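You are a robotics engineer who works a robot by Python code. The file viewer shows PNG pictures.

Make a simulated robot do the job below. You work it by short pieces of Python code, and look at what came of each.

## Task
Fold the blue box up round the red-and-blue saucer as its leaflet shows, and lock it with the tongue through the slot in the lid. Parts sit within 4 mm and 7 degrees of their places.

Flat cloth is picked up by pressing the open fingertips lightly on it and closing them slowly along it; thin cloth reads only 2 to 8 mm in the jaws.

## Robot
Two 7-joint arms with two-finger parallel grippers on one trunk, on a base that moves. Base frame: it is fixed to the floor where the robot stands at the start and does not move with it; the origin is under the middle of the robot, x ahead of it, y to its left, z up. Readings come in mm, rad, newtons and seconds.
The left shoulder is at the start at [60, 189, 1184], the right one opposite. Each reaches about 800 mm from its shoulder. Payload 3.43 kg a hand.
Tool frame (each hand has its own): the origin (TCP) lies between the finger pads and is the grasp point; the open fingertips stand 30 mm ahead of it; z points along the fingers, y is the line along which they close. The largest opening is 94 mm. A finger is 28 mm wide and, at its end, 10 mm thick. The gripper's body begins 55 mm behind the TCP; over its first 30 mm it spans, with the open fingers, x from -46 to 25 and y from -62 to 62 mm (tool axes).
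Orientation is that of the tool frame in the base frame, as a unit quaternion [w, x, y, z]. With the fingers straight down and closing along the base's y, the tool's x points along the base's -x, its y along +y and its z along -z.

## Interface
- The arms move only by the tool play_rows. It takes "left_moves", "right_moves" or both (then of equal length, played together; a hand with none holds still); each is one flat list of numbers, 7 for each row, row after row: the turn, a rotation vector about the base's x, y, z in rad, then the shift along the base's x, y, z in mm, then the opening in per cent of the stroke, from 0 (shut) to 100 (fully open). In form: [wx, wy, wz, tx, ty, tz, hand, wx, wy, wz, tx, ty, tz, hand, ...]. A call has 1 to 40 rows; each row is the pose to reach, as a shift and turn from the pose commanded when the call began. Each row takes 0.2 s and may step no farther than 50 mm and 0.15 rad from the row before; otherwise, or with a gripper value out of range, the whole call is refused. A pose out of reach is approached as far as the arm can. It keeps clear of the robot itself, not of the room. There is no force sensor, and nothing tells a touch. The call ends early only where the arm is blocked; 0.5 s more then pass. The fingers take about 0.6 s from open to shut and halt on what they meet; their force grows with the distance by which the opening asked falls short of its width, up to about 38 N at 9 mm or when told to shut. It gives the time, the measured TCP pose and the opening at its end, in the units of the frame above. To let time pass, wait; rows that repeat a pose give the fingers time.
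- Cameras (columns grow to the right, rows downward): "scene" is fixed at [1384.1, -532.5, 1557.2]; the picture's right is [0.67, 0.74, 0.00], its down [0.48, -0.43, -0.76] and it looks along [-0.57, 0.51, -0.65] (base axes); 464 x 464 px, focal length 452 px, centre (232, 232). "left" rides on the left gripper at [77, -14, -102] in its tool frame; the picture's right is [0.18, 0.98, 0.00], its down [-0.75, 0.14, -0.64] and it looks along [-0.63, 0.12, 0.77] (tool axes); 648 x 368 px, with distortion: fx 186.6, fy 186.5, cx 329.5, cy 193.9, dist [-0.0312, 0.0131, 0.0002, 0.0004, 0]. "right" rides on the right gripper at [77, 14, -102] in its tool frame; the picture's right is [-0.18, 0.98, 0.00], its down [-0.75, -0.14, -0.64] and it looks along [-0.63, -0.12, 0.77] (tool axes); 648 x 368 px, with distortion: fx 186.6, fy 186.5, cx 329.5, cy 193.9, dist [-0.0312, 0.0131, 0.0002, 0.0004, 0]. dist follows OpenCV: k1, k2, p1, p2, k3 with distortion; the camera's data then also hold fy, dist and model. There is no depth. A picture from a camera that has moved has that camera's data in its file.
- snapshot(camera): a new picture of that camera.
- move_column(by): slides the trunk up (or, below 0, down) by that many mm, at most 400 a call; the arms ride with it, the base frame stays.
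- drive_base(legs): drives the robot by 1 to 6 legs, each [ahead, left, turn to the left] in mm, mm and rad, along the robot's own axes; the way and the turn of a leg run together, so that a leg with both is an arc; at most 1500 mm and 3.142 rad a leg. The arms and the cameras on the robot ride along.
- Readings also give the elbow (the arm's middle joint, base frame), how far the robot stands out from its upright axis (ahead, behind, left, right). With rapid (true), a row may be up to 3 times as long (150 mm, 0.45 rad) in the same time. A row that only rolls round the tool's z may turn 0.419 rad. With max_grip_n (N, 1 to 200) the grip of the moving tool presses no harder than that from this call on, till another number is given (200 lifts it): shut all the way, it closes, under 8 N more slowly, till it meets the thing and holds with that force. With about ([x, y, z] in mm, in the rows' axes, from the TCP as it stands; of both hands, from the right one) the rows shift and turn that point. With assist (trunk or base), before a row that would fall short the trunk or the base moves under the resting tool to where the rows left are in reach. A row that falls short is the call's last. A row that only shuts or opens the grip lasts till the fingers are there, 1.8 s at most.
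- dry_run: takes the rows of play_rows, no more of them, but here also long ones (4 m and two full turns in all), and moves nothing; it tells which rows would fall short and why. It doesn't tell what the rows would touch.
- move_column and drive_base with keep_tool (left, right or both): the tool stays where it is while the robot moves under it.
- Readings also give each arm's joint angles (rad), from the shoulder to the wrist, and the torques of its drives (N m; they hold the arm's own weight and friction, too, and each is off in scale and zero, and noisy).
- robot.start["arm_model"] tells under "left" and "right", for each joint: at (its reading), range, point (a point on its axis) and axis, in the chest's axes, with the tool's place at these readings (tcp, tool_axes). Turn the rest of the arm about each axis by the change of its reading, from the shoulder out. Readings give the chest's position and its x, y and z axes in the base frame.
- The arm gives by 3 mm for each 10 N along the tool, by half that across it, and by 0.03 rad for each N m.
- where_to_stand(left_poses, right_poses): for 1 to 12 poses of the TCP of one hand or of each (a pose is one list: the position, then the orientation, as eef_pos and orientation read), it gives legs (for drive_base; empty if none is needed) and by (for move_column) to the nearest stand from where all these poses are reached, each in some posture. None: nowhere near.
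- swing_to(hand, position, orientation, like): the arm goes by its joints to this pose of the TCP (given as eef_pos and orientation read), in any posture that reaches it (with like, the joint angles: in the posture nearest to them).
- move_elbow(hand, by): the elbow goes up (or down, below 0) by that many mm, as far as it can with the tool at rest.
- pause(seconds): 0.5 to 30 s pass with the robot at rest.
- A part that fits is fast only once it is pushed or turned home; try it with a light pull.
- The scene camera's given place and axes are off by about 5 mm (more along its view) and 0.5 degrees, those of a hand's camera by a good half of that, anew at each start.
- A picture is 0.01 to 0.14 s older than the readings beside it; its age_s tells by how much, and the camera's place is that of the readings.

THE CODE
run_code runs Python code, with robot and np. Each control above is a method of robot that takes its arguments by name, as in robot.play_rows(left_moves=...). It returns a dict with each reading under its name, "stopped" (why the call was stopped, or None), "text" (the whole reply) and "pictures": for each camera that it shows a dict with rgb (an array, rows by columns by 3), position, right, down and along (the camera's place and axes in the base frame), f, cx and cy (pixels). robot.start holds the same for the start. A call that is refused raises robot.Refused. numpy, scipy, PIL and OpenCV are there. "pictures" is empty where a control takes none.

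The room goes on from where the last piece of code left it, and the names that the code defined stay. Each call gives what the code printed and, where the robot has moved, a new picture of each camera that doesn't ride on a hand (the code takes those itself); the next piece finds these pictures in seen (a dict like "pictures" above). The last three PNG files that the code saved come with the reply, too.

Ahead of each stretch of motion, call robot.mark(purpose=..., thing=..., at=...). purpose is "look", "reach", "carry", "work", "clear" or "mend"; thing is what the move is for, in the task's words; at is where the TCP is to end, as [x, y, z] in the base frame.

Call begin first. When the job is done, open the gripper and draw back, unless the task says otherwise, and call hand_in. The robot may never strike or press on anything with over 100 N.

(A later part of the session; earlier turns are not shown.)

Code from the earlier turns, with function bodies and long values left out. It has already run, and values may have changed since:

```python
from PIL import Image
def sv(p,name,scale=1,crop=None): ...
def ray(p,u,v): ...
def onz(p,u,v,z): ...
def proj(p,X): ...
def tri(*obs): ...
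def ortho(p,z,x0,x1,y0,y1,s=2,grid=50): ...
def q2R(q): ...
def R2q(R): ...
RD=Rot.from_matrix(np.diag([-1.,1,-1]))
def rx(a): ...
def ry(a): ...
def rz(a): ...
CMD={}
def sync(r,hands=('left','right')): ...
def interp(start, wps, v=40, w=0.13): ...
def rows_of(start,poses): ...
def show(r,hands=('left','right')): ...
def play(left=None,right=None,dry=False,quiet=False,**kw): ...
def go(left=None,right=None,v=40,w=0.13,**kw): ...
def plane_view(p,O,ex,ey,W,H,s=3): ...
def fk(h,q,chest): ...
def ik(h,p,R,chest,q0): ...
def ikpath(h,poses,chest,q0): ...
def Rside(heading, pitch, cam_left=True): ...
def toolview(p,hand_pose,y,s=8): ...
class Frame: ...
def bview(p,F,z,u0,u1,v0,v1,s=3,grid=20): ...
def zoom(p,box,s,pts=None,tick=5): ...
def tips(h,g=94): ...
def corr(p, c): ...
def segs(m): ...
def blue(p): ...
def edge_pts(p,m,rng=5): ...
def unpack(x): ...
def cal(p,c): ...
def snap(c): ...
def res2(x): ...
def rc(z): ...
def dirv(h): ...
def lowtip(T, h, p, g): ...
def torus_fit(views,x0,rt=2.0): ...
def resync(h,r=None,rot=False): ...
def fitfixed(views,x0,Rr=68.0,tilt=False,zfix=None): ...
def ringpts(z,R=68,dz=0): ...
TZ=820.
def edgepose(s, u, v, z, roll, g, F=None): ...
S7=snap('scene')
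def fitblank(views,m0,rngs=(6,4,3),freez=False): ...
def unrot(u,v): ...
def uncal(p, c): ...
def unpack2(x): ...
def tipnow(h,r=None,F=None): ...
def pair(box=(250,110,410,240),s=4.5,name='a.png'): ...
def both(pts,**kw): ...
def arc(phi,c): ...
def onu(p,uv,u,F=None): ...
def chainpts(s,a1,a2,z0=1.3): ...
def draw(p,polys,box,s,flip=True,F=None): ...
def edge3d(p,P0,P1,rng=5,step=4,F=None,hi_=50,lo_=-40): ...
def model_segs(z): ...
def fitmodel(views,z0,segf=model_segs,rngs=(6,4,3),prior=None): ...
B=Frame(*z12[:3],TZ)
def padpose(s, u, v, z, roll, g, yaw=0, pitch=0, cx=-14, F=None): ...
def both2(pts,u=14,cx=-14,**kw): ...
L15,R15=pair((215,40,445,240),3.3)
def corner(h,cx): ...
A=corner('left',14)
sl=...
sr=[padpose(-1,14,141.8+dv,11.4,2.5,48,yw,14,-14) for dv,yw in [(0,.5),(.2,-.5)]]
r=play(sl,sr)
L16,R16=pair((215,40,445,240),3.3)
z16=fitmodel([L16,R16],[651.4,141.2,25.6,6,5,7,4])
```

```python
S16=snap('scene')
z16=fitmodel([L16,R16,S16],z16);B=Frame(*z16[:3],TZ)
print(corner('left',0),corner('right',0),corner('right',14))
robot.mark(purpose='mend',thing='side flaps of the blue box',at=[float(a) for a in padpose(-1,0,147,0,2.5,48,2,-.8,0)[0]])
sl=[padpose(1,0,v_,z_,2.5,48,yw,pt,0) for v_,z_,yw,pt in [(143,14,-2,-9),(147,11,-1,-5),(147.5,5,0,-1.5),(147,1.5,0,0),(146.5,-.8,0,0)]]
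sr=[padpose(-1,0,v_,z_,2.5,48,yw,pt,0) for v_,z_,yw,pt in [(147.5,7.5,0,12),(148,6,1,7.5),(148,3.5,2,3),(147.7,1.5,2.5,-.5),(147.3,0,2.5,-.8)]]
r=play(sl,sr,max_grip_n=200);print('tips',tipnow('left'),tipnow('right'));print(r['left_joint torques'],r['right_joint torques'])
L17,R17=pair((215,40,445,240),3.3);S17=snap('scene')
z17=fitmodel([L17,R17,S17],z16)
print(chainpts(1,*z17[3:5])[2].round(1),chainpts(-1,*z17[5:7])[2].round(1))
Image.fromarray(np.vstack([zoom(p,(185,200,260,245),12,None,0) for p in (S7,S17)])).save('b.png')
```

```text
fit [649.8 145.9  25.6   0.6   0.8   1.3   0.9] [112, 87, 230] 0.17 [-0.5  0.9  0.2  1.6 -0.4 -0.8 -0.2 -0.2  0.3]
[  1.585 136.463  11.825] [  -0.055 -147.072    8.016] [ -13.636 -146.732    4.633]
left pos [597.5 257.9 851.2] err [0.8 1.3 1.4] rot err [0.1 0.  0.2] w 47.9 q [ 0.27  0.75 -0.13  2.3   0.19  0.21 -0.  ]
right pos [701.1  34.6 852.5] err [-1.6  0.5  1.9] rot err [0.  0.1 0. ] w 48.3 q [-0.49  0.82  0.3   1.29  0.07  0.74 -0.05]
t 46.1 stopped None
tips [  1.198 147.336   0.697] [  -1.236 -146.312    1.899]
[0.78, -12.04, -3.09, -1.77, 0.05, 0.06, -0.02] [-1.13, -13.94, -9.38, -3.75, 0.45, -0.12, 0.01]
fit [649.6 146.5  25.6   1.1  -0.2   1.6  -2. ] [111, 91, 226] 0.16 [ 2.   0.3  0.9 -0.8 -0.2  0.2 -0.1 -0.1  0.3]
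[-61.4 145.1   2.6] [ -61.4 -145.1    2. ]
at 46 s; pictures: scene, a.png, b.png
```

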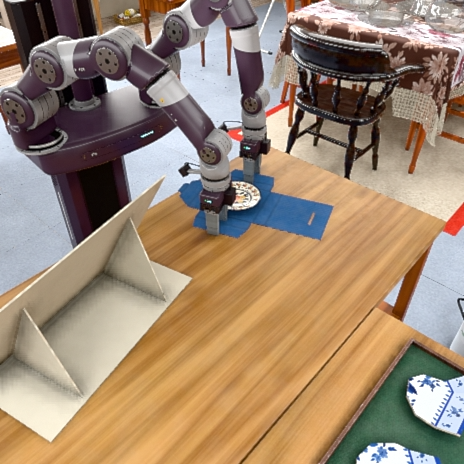

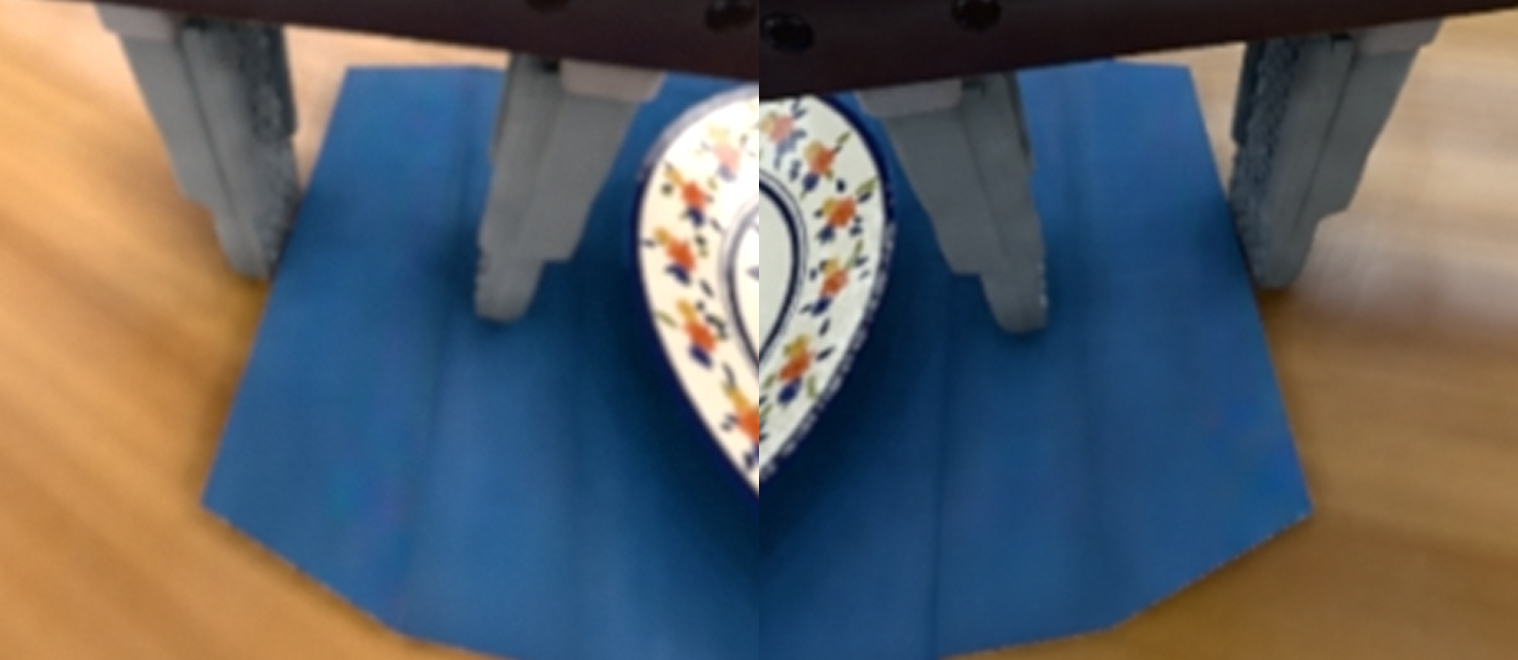

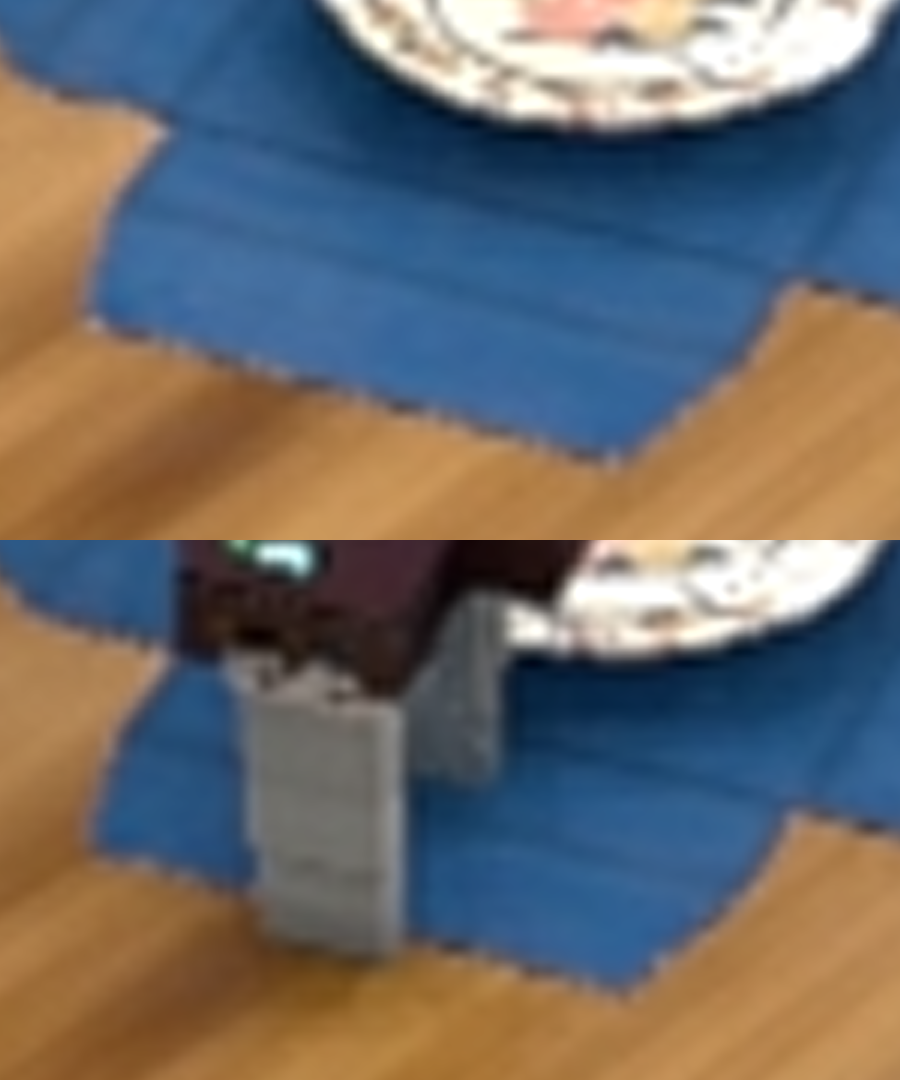

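```python
robot.mark(purpose='work',thing='right side wall of the blue box',at=[float(a) for a in padpose(-1,14,142,12,2.5,48,0,14)[0]])
pts=[(145,-.6,3,-.8),(143.2,-.5,3,-.8),(142.4,0,3,-.8),(142.4,2,3,-.8),(142.3,5,3,-.8),(142,8,3,0),(141.7,10.5,3,4),(141.6,11,3,9),(141.5,11.5,2.5,14),(141.5,12,.5,15)]
sr=[padpose(-1,14,v_,z_,2.5,48,yw,pt) for v_,z_,yw,pt in pts]
sl=[padpose(1,0,v_,-1.,2.5,48,0,0,0) for v_ in (145,144)]
r=play(sl,sr);print('tips',tipnow('left'),tipnow('right'));print(r['left_joint torques'],r['right_joint torques'])
L18,R18=pair((215,40,445,240),3.3);S18=snap('scene')
z18=fitmodel([L18,R18,S18],np.r_[z17[:5],7,4])
print(chainpts(1,*z18[3:5])[2].round(1),chainpts(-1,*z18[5:7])[2].round(1))
Image.fromarray(zoom(S18,(160,140,340,260),6,None,0)).save('b.png')
```

```text
left pos [597.8 256.6 851.5] err [-0.   2.2  1.9] rot err [0.6 0.1 0.1] w 48.3 q [ 0.26  0.75 -0.13  2.3   0.16  0.21  0.03]
right pos [693.   35.1 857.9] err [-1.1 -1.4 -0. ] rot err [-0.3  0.2 -0.2] w 48.9 q [-0.51  0.61  0.44  1.53  0.08  0.3  -0.02]
t 48.4 stopped None
tips [  1.007 146.471   1.176] [  -1.295 -142.814    8.367]
[-1.26, -13.39, -3.21, -1.44, 0.29, 0.14, 0.09] [-3.63, -13.56, -8.93, -2.73, 0.63, 0.06, 0.08]
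fit [648.5 147.1  25.6   0.1   1.7   7.2   5.2] [109, 84, 223] 0.17 [ 0.4  1.5 -0.4  0.1 -0.2 -0.2 -0.5 -0.5  0.3]
[-61.4 145.1   2.6] [ -61.4 -143.9   13.7]
at 48 s; pictures: scene, a.png, b.png
```

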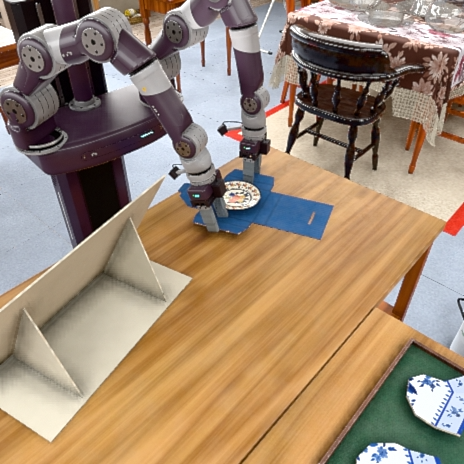

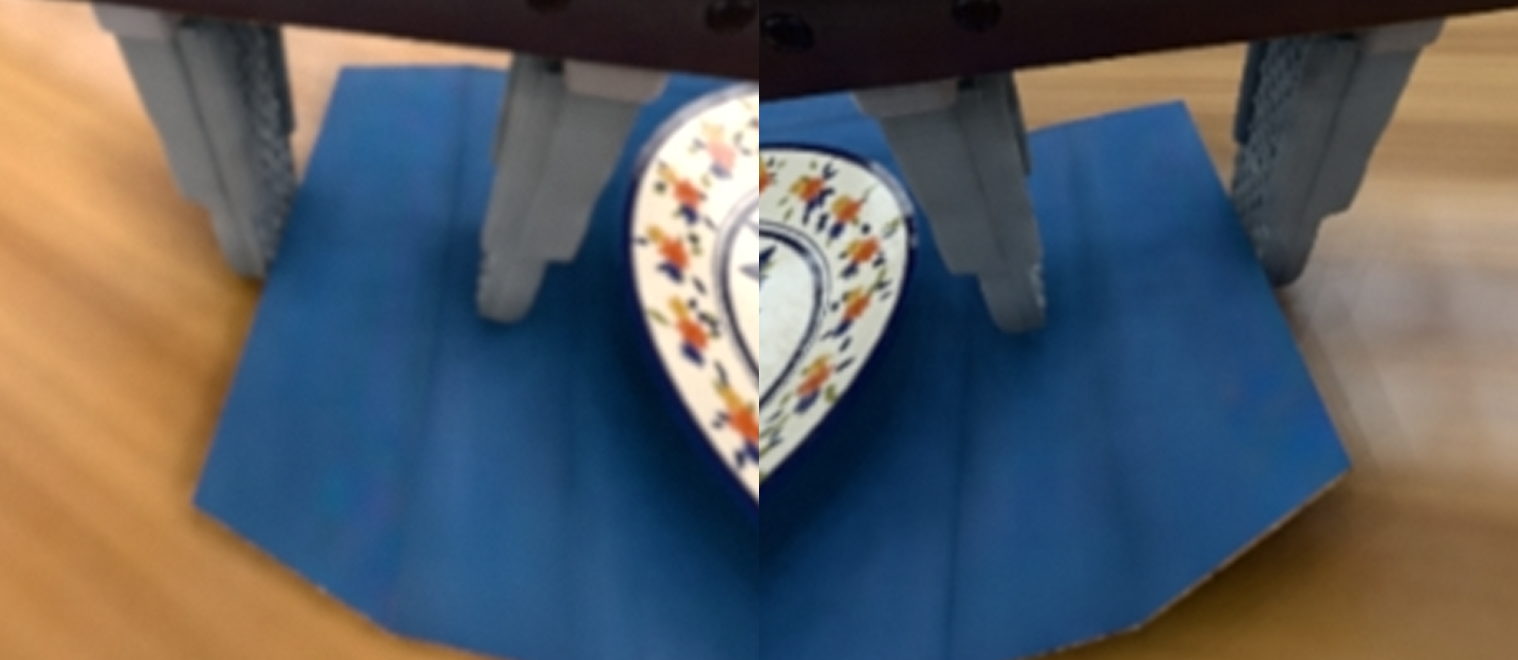

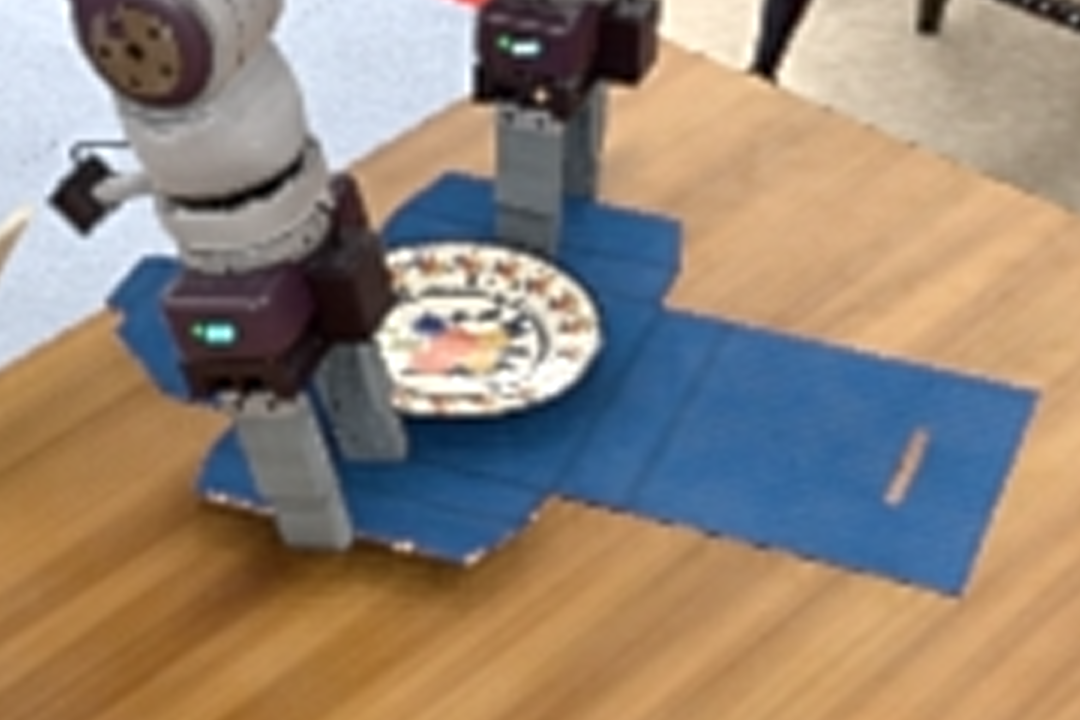

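```python
def arcpt(phi,c): return 75+c*np.cos(np.radians(phi)),1.3+c*np.sin(np.radians(phi))
robot.mark(purpose='work',thing='right side wall of the blue box',at=[float(a) for a in padpose(-1,14,125,42,2.5,48,-2,15)[0]])
sr=[]
for phi,c,yw,off in [(11,69.9,-1.5,2.1),(16,69.8,-2,2.5),(22,69.5,-2,3),(30,69,-2,3.3),(38,68.3,-2,3.3)]:
    v_,z_=arcpt(phi,c);sr.append(padpose(-1,14,v_-off,z_-2.2,2.5,48,yw,15))
r=play(None,sr);print('tips',tipnow('left'),tipnow('right'));print(r['left_joint torques'],r['right_joint torques'])
L19,R19=pair((200,20,460,260),2.8);S19=snap('scene')
z19=fitmodel([L19,R19,S19],np.r_[z18[:5],23,27],rngs=(8,6,4,3))
print(chainpts(1,*z19[3:5])[2].round(1),chainpts(-1,*z19[5:7])[2].round(1))
Image.fromarray(zoom(S19,(160,140,340,260),6,None,0)).save('b.png')
```

```text
right pos [685.8  52.8 887.5] err [-1.9  0.6  0.4] rot err [-0.3  0.2  0.2] w 48.3 q [-0.55  0.56  0.41  1.54  0.01  0.36  0.14]
t 49.8 stopped None
tips [  1.094 146.802   1.271] [  -1.026 -123.695   37.971]
[-0.85, -12.74, -3.27, -1.57, 0.22, 0.33, 0.09] [-0.55, -13.31, -9.45, -3.97, 0.39, -0.4, 0.07]
fit [648.9 147.5  25.5  -0.    1.7   9.5  53.9] [107, 96, 182] 0.2 [ 0.8  1.9 -0.4 -0.6 -1.3 -0.6 -0.1 -0.   0.1]
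[-61.4 145.1   2.4] [ -61.4 -122.7   41.9]
at 50 s; pictures: scene, a.png, b.png
```

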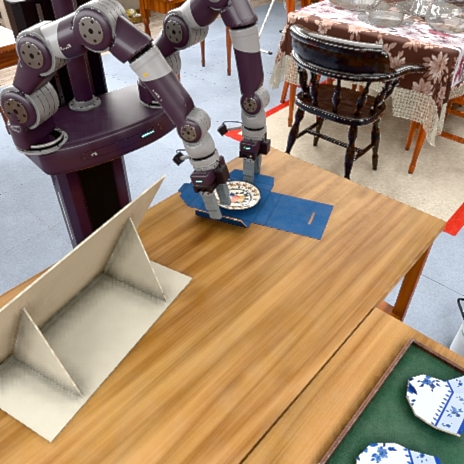

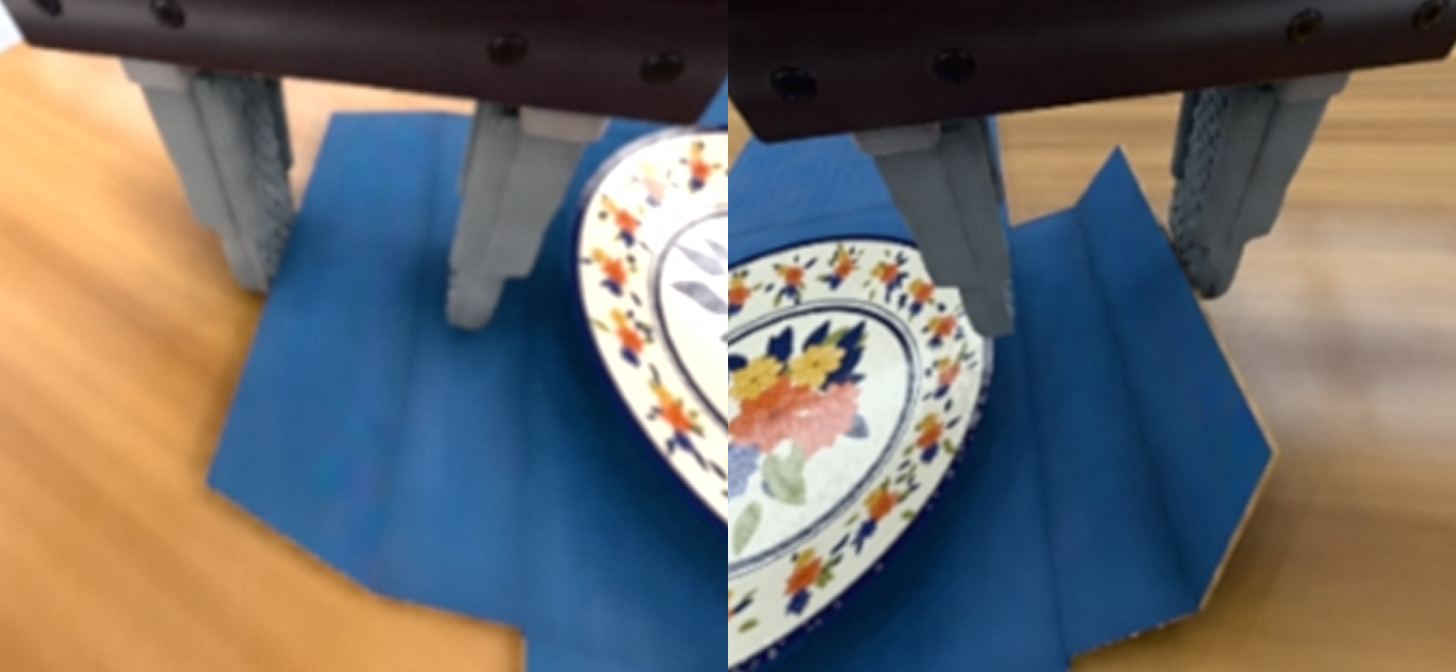

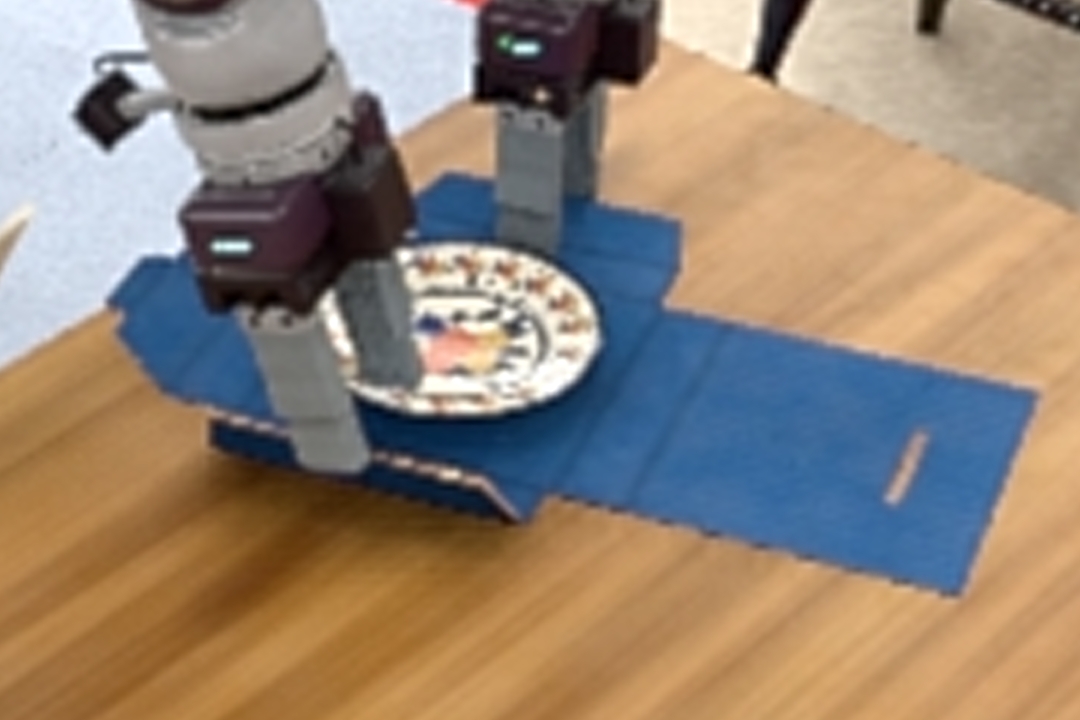

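```python
B=Frame(*z19[:3],TZ)
def flappt(a1,a2,s,off=1.8,L1=30.3):
    a=np.radians(a1);b=np.radians(a1+a2)
    return 75+L1*np.cos(a)+s*np.cos(b)+off*np.sin(b),1.3+L1*np.sin(a)+s*np.sin(b)-off*np.cos(b)
print(corner('right',14))
pts=[(117.5,39.5,12),(110.5,43.5,9),(101.5,46.5,6)]+[flappt(a,57,28)+(4,) for a in (45,58,70,81,92)]
print(np.array(pts).round(1))
sr=[padpose(-1,-13,v_,z_-.7,2.5,48,-1,pt,14) for v_,z_,pt in pts]
robot.mark(purpose='work',thing='right side wall of the blue box',at=[float(a) for a in sr[-1][0]])
r=play(None,sr);print('tips',tipnow('left'),tipnow('right'));print(r['left_joint torques'],r['right_joint torques'])
L20,R20=pair((170,20,490,260),2.3);S20=snap('scene')
z20=fitmodel([L20,R20,S20],np.r_[z19[:5],88,60],rngs=(6,4,3))
Image.fromarray(zoom(S20,(160,140,340,260),6,None,0)).save('b.png')
Image.fromarray(np.hstack([draw(L20,[chainpts(-1,*z20[5:7])],(0,0,300,220),2.4),draw(R20,[chainpts(-1,*z20[5:7])],(200,0,500,220),2.4)])).save('c.png')
```

```text
[ -12.767 -126.086   33.91 ]
[[117.5  39.5  12. ]
 [110.5  43.5   9. ]
 [101.5  46.5   6. ]
 [ 92.4  50.5   4. ]
 [ 80.9  53.1   4. ]
 [ 69.9  53.2   4. ]
 [ 60.1  51.3   4. ]
 [ 50.9  47.5   4. ]]
right pos [658.4 121.4 898.4] err [-1.7 -1.   0.1] rot err [-0.3 -0.2 -0.1] w 48.0 q [-0.7   0.72  0.28  1.33  0.03  0.72  0.25]
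t 51.8 stopped None
tips [  1.008 145.033   1.271] [ -1.006 -51.516  48.054]
[-0.97, -12.2, -3.12, -1.53, 0.27, 0.21, 0.1] [0.92, -13.93, -9.59, -3.92, 0.23, -0.06, 0.03]
fit [648.4 146.6  25.3  -0.2   2.   94.   50.4] [90, 62, 174] 0.15 [ 0.7  1.5 -0.3 -0.2 -0.3  0.4 -0.3 -0.3 -0.1]
at 52 s; pictures: scene, a.png, b.png, c.png
```

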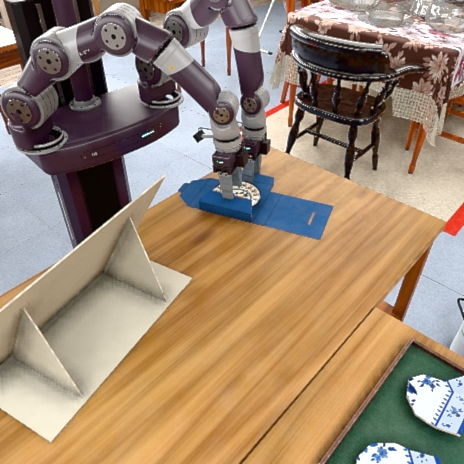

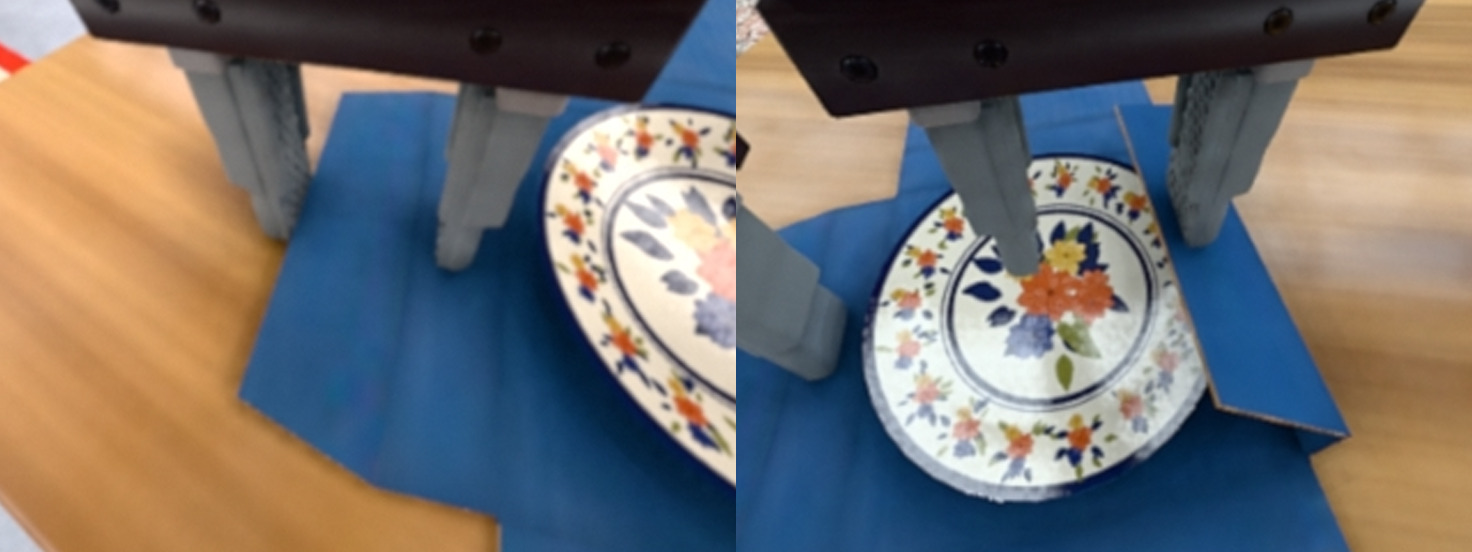

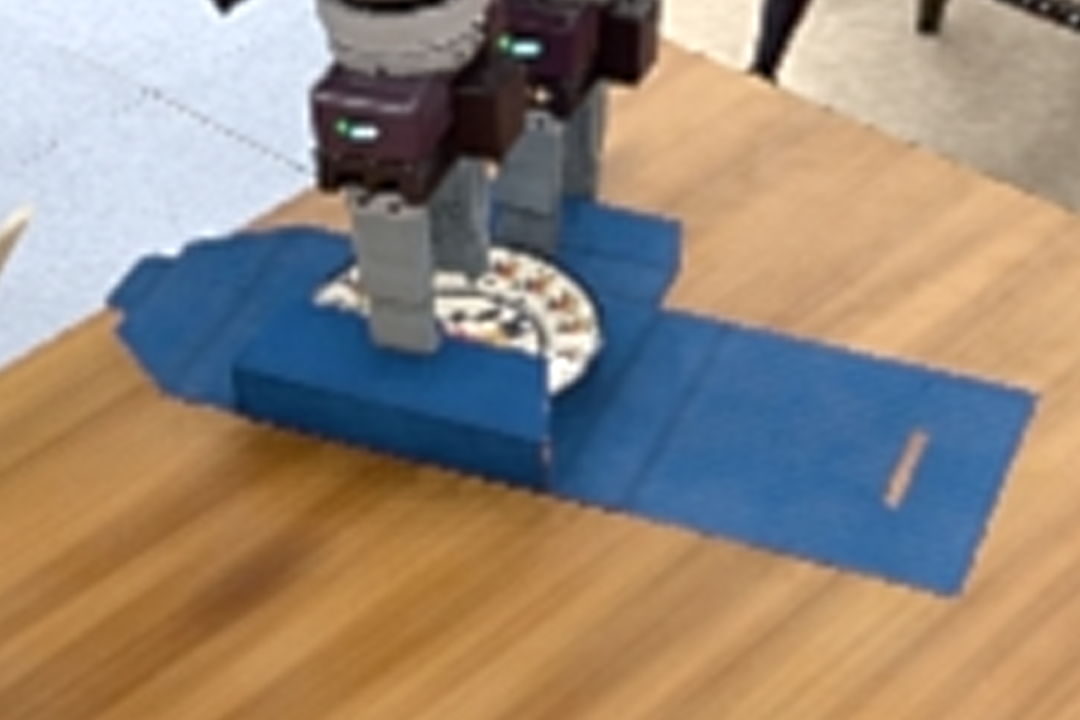

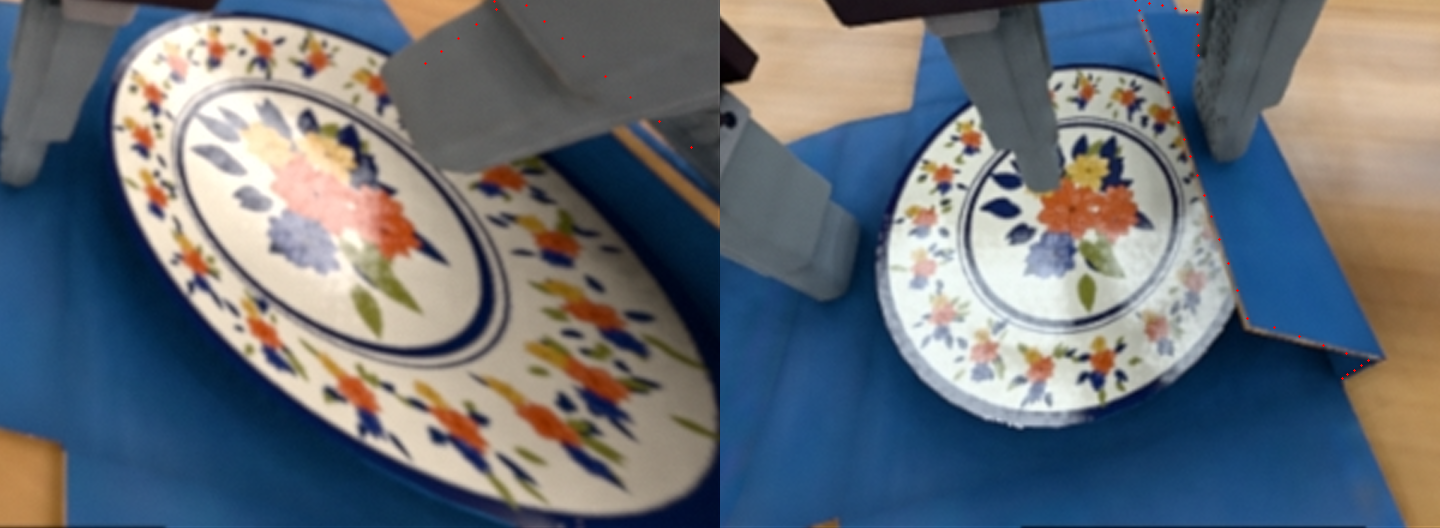

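```python
B=Frame(*z20[:3],TZ)
def sidepose(s,u,v,z,g,lean,F=None):
    # hand turned so that the fingers' side faces look at the box; (u,s*v,z) is the inner tip edge; lean>0 leans the hand outward
    F=F or B;R=F.R*rz(-s*90)*ry(-lean)*RD
    return (F.w(u,s*v,z)-R.apply([-14,0,29.5]),R,g)
sr=[padpose(-1,-13,48,45.2,2.5,48,-1,4,14),padpose(-1,-13,45,43,2.5,48,-1,4,14)]
r=play(None,sr,quiet=True)
Ra=snap('right');za=fitmodel([Ra,snap('scene')],np.r_[z20[:5],102,52],rngs=(4,3))
W=[padpose(-1,-13,50,58,2.5,48,-1,4,14)+(16,),padpose(-1,-13,62,76,2.5,48,10,4,14)+(25,),sidepose(-1,0,88,72,56,4)+(30,.14),sidepose(-1,0,86,30,56,4)+(25,)]
r=go(right=W,dry=True)
if 'every row' in r['text']:
    robot.mark(purpose='reach',thing='right side wall of the blue box',at=[float(a) for a in sidepose(-1,0,77,4,56,3)[0]])
    r=go(right=W)
    L21=snap('left');R21=snap('right');S21=snap('scene')
    z21=fitmodel([L21,R21,S21],np.r_[z20[:5],90,42],rngs=(8,6,4,3))
    Image.fromarray(zoom(S21,(160,140,340,260),6,None,0)).save('b.png')
    Image.fromarray(np.vstack([draw(L21,[chainpts(-1,*z21[5:7])],(0,0,500,240),2.4),draw(R21,[chainpts(-1,*z21[5:7])],(80,0,580,240),2.4)])).save('c.png')
```

```text
fit [648.5 146.7  25.4   0.1   1.8  95.7  63.7] [53, 175] 0.11 [ 0.2  0.2 -0.6 -0.2 -0.2  0. ]
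every row is in reach
right pos [690.7  54.  889.6] err [-1.3 -0.4 11.1] rot err [-0.2 -0.1  0.4] w 57.1 q [-0.52  0.74  0.31  1.29  0.09  0.8  -1.56]
t 56.4 stopped None
fit [650.1 146.7  25.9  -1.6   3.7  -1.8  97.3] [113, 115, 177] 0.2 [ 1.  -0.2 -0.1 -0.9  1.2 -1.1 -0.  -0.4 -0.4]
at 56 s; pictures: scene, b.png, c.png
```

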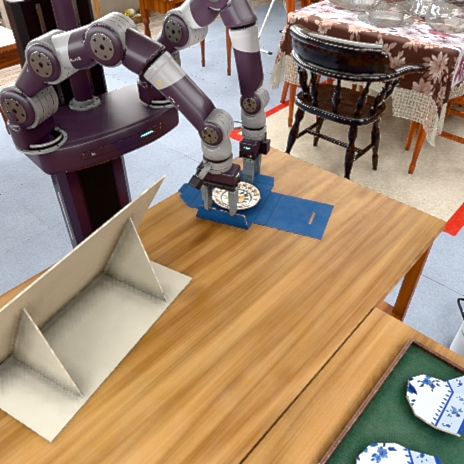

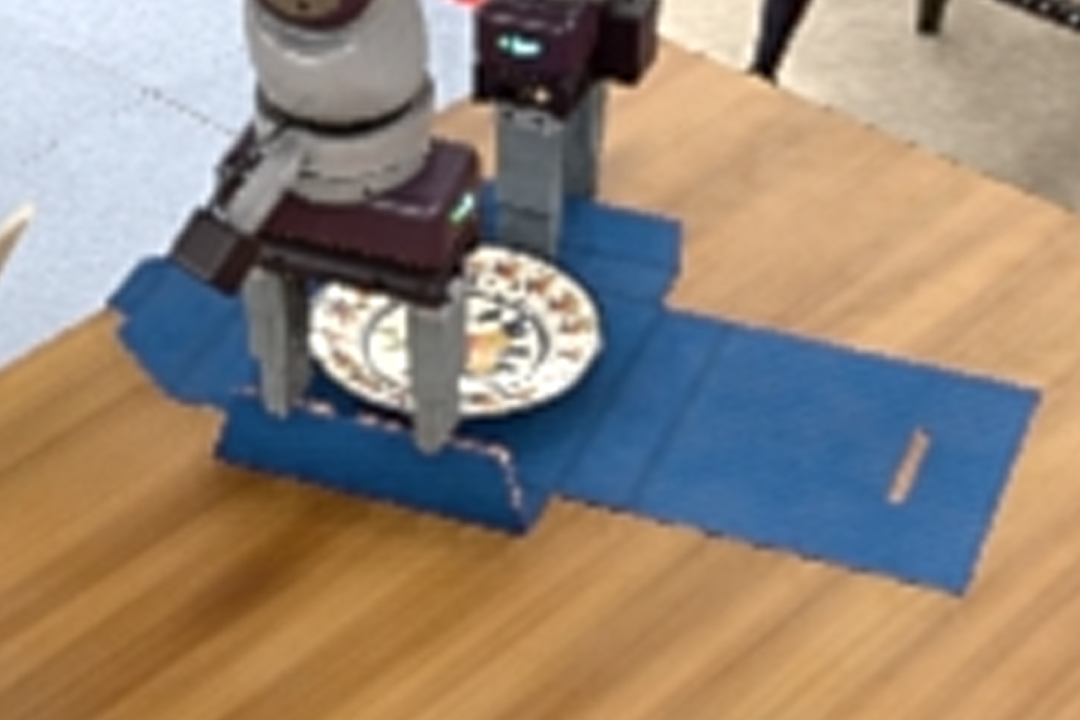

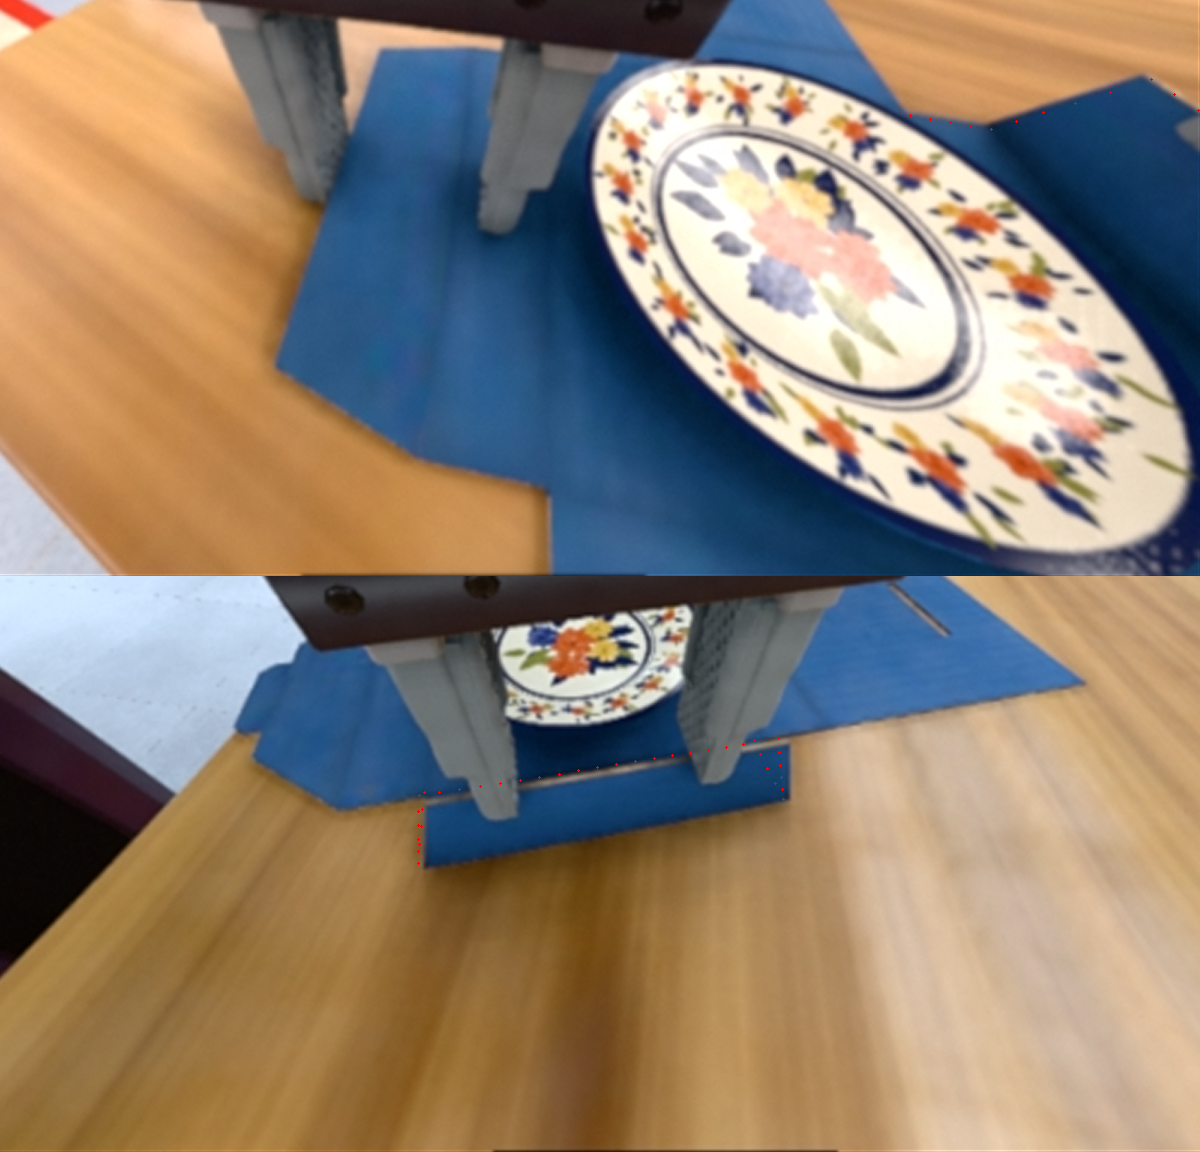

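```python
robot.mark(purpose='mend',thing='right side wall of the blue box',at=[float(a) for a in sidepose(-1,0,110,72,56,4)[0]])
r=go(right=[sidepose(-1,0,86,46,56,4)+(9,),sidepose(-1,0,92,60,56,4)+(9,),sidepose(-1,0,110,72,56,4)+(22,)])
L22=snap('left');R22=snap('right');S22=snap('scene')
Image.fromarray(zoom(S22,(160,140,340,260),6,None,0)).save('b.png')
Image.fromarray(np.vstack([draw(L22,[],(0,0,500,240),2.4),draw(R22,[],(80,0,580,240),2.4)])).save('c.png')
z22=fitmodel([L22,R22,S22],np.r_[z20[:5],10,75],rngs=(10,8,6,4,3))
```

```text
right pos [700.6  32.2 919.6] err [-1.6 -0.5 -0.9] rot err [-0.1  0.1  0.3] w 55.7 q [-0.47  0.67  0.29  1.32  0.09  0.86 -1.61]
t 57.8 stopped None
fit [649.7 146.8  25.8  -1.2   2.9  17.1  47.2] [109, 90, 176] 0.15 [ 1.3  0.8  0.4 -0.5 -0.1 -0.5 -0.2 -0.4 -0.2]
at 58 s; pictures: scene, b.png, c.png
```

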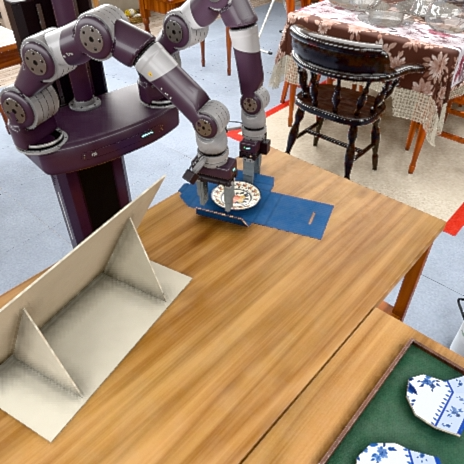

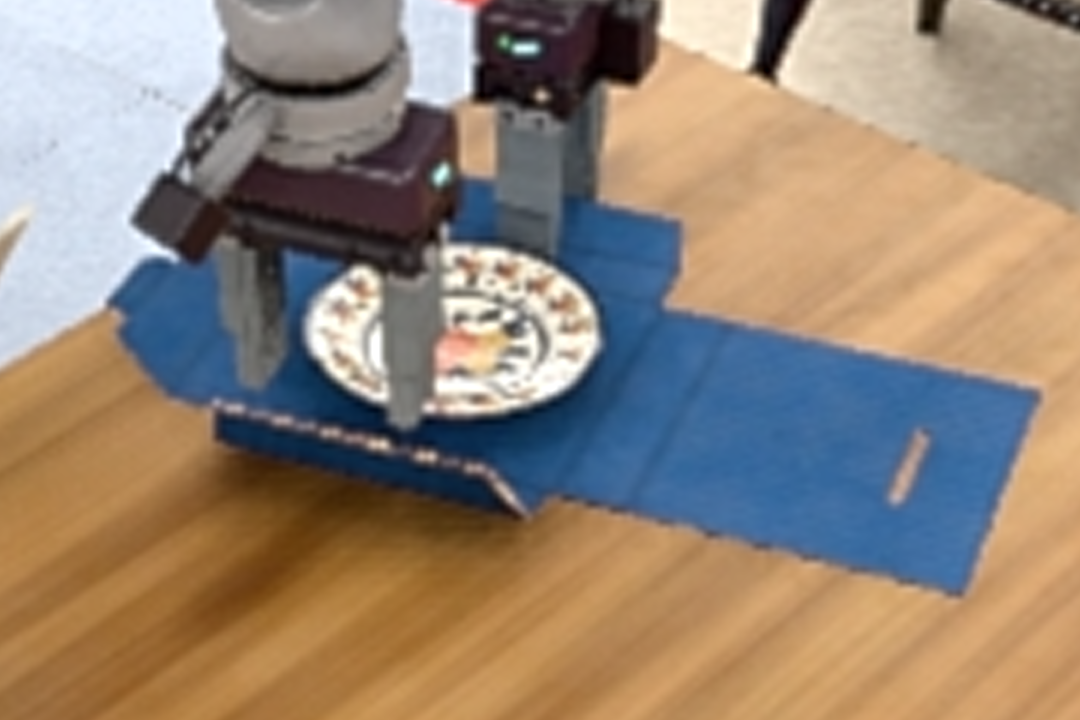

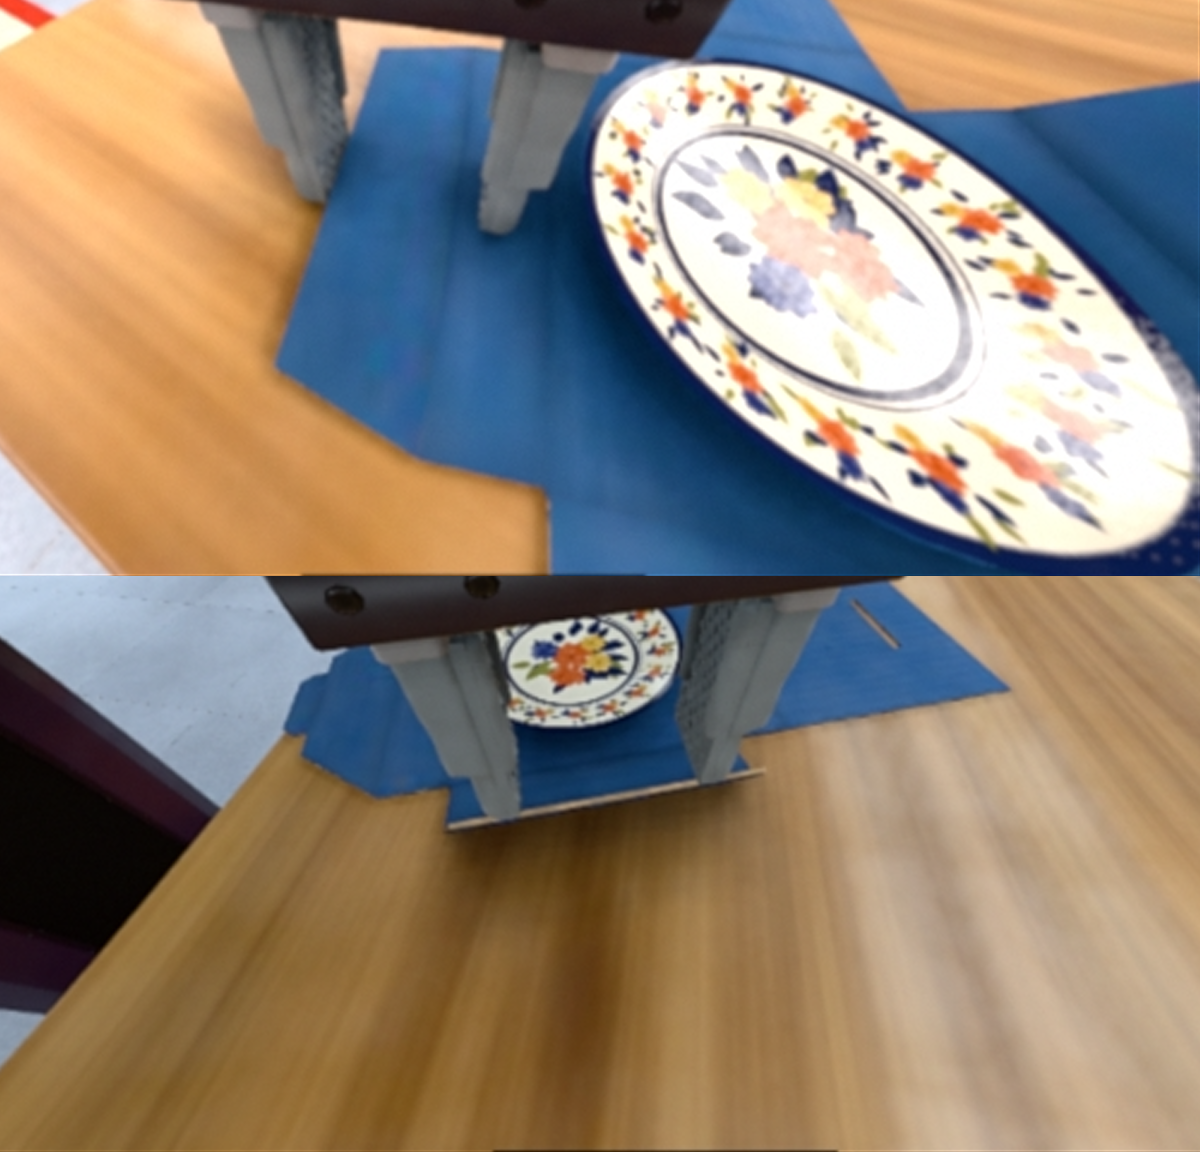

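```python
B=Frame(649.3,146.7,25.6,TZ)
W=[sidepose(-1,0,132,66,56,4)+(25,),sidepose(-1,0,133,25,56,4)+(22,),sidepose(-1,0,126,4,56,4)+(22,)]
sr=interp(CMD['right'],W)+[sidepose(-1,0,v_,z_,56,4) for v_,z_ in [(118,5),(111,7),(104,10.5),(98,17),(91,22),(84,24),(79,22),(77.5,15),(77,8),(76.8,4)]]
robot.mark(purpose='work',thing='right side wall of the blue box',at=[float(a) for a in sr[-1][0]])
r=play(None,sr[:-4]);print(r['right_joint torques'])
L23=snap('left');R23=snap('right');S23=snap('scene')
Image.fromarray(zoom(S23,(160,140,340,260),6,None,0)).save('b.png')
z23=fitmodel([L23,R23,S23],np.r_[z22[:5],73,47],rngs=(8,6,4,3))
Image.fromarray(np.vstack([draw(L23,[chainpts(-1,*z23[5:7])],(0,0,500,240),2.4),draw(R23,[chainpts(-1,*z23[5:7])],(80,0,580,240),2.4)])).save('c.png')
```

```text
right pos [691.8  58.3 871.8] err [-0.7  1.8 -0.7] rot err [-0.1  0.1  0.1] w 55.7 q [-0.53  0.77  0.32  1.28  0.1   0.77 -1.56]
t 60.4 stopped None
[-0.5, -14.2, -9.21, -3.76, 0.58, 0.09, 0.1]
fit [649.5 145.9  25.7  -1.4   3.3  75.9  50.9] [117, 95, 168] 0.19 [ 1.2  0.1  0.3 -0.4  0.4 -0.6 -0.2 -0.6 -0.4]
at 60 s; pictures: scene, b.png, c.png
```

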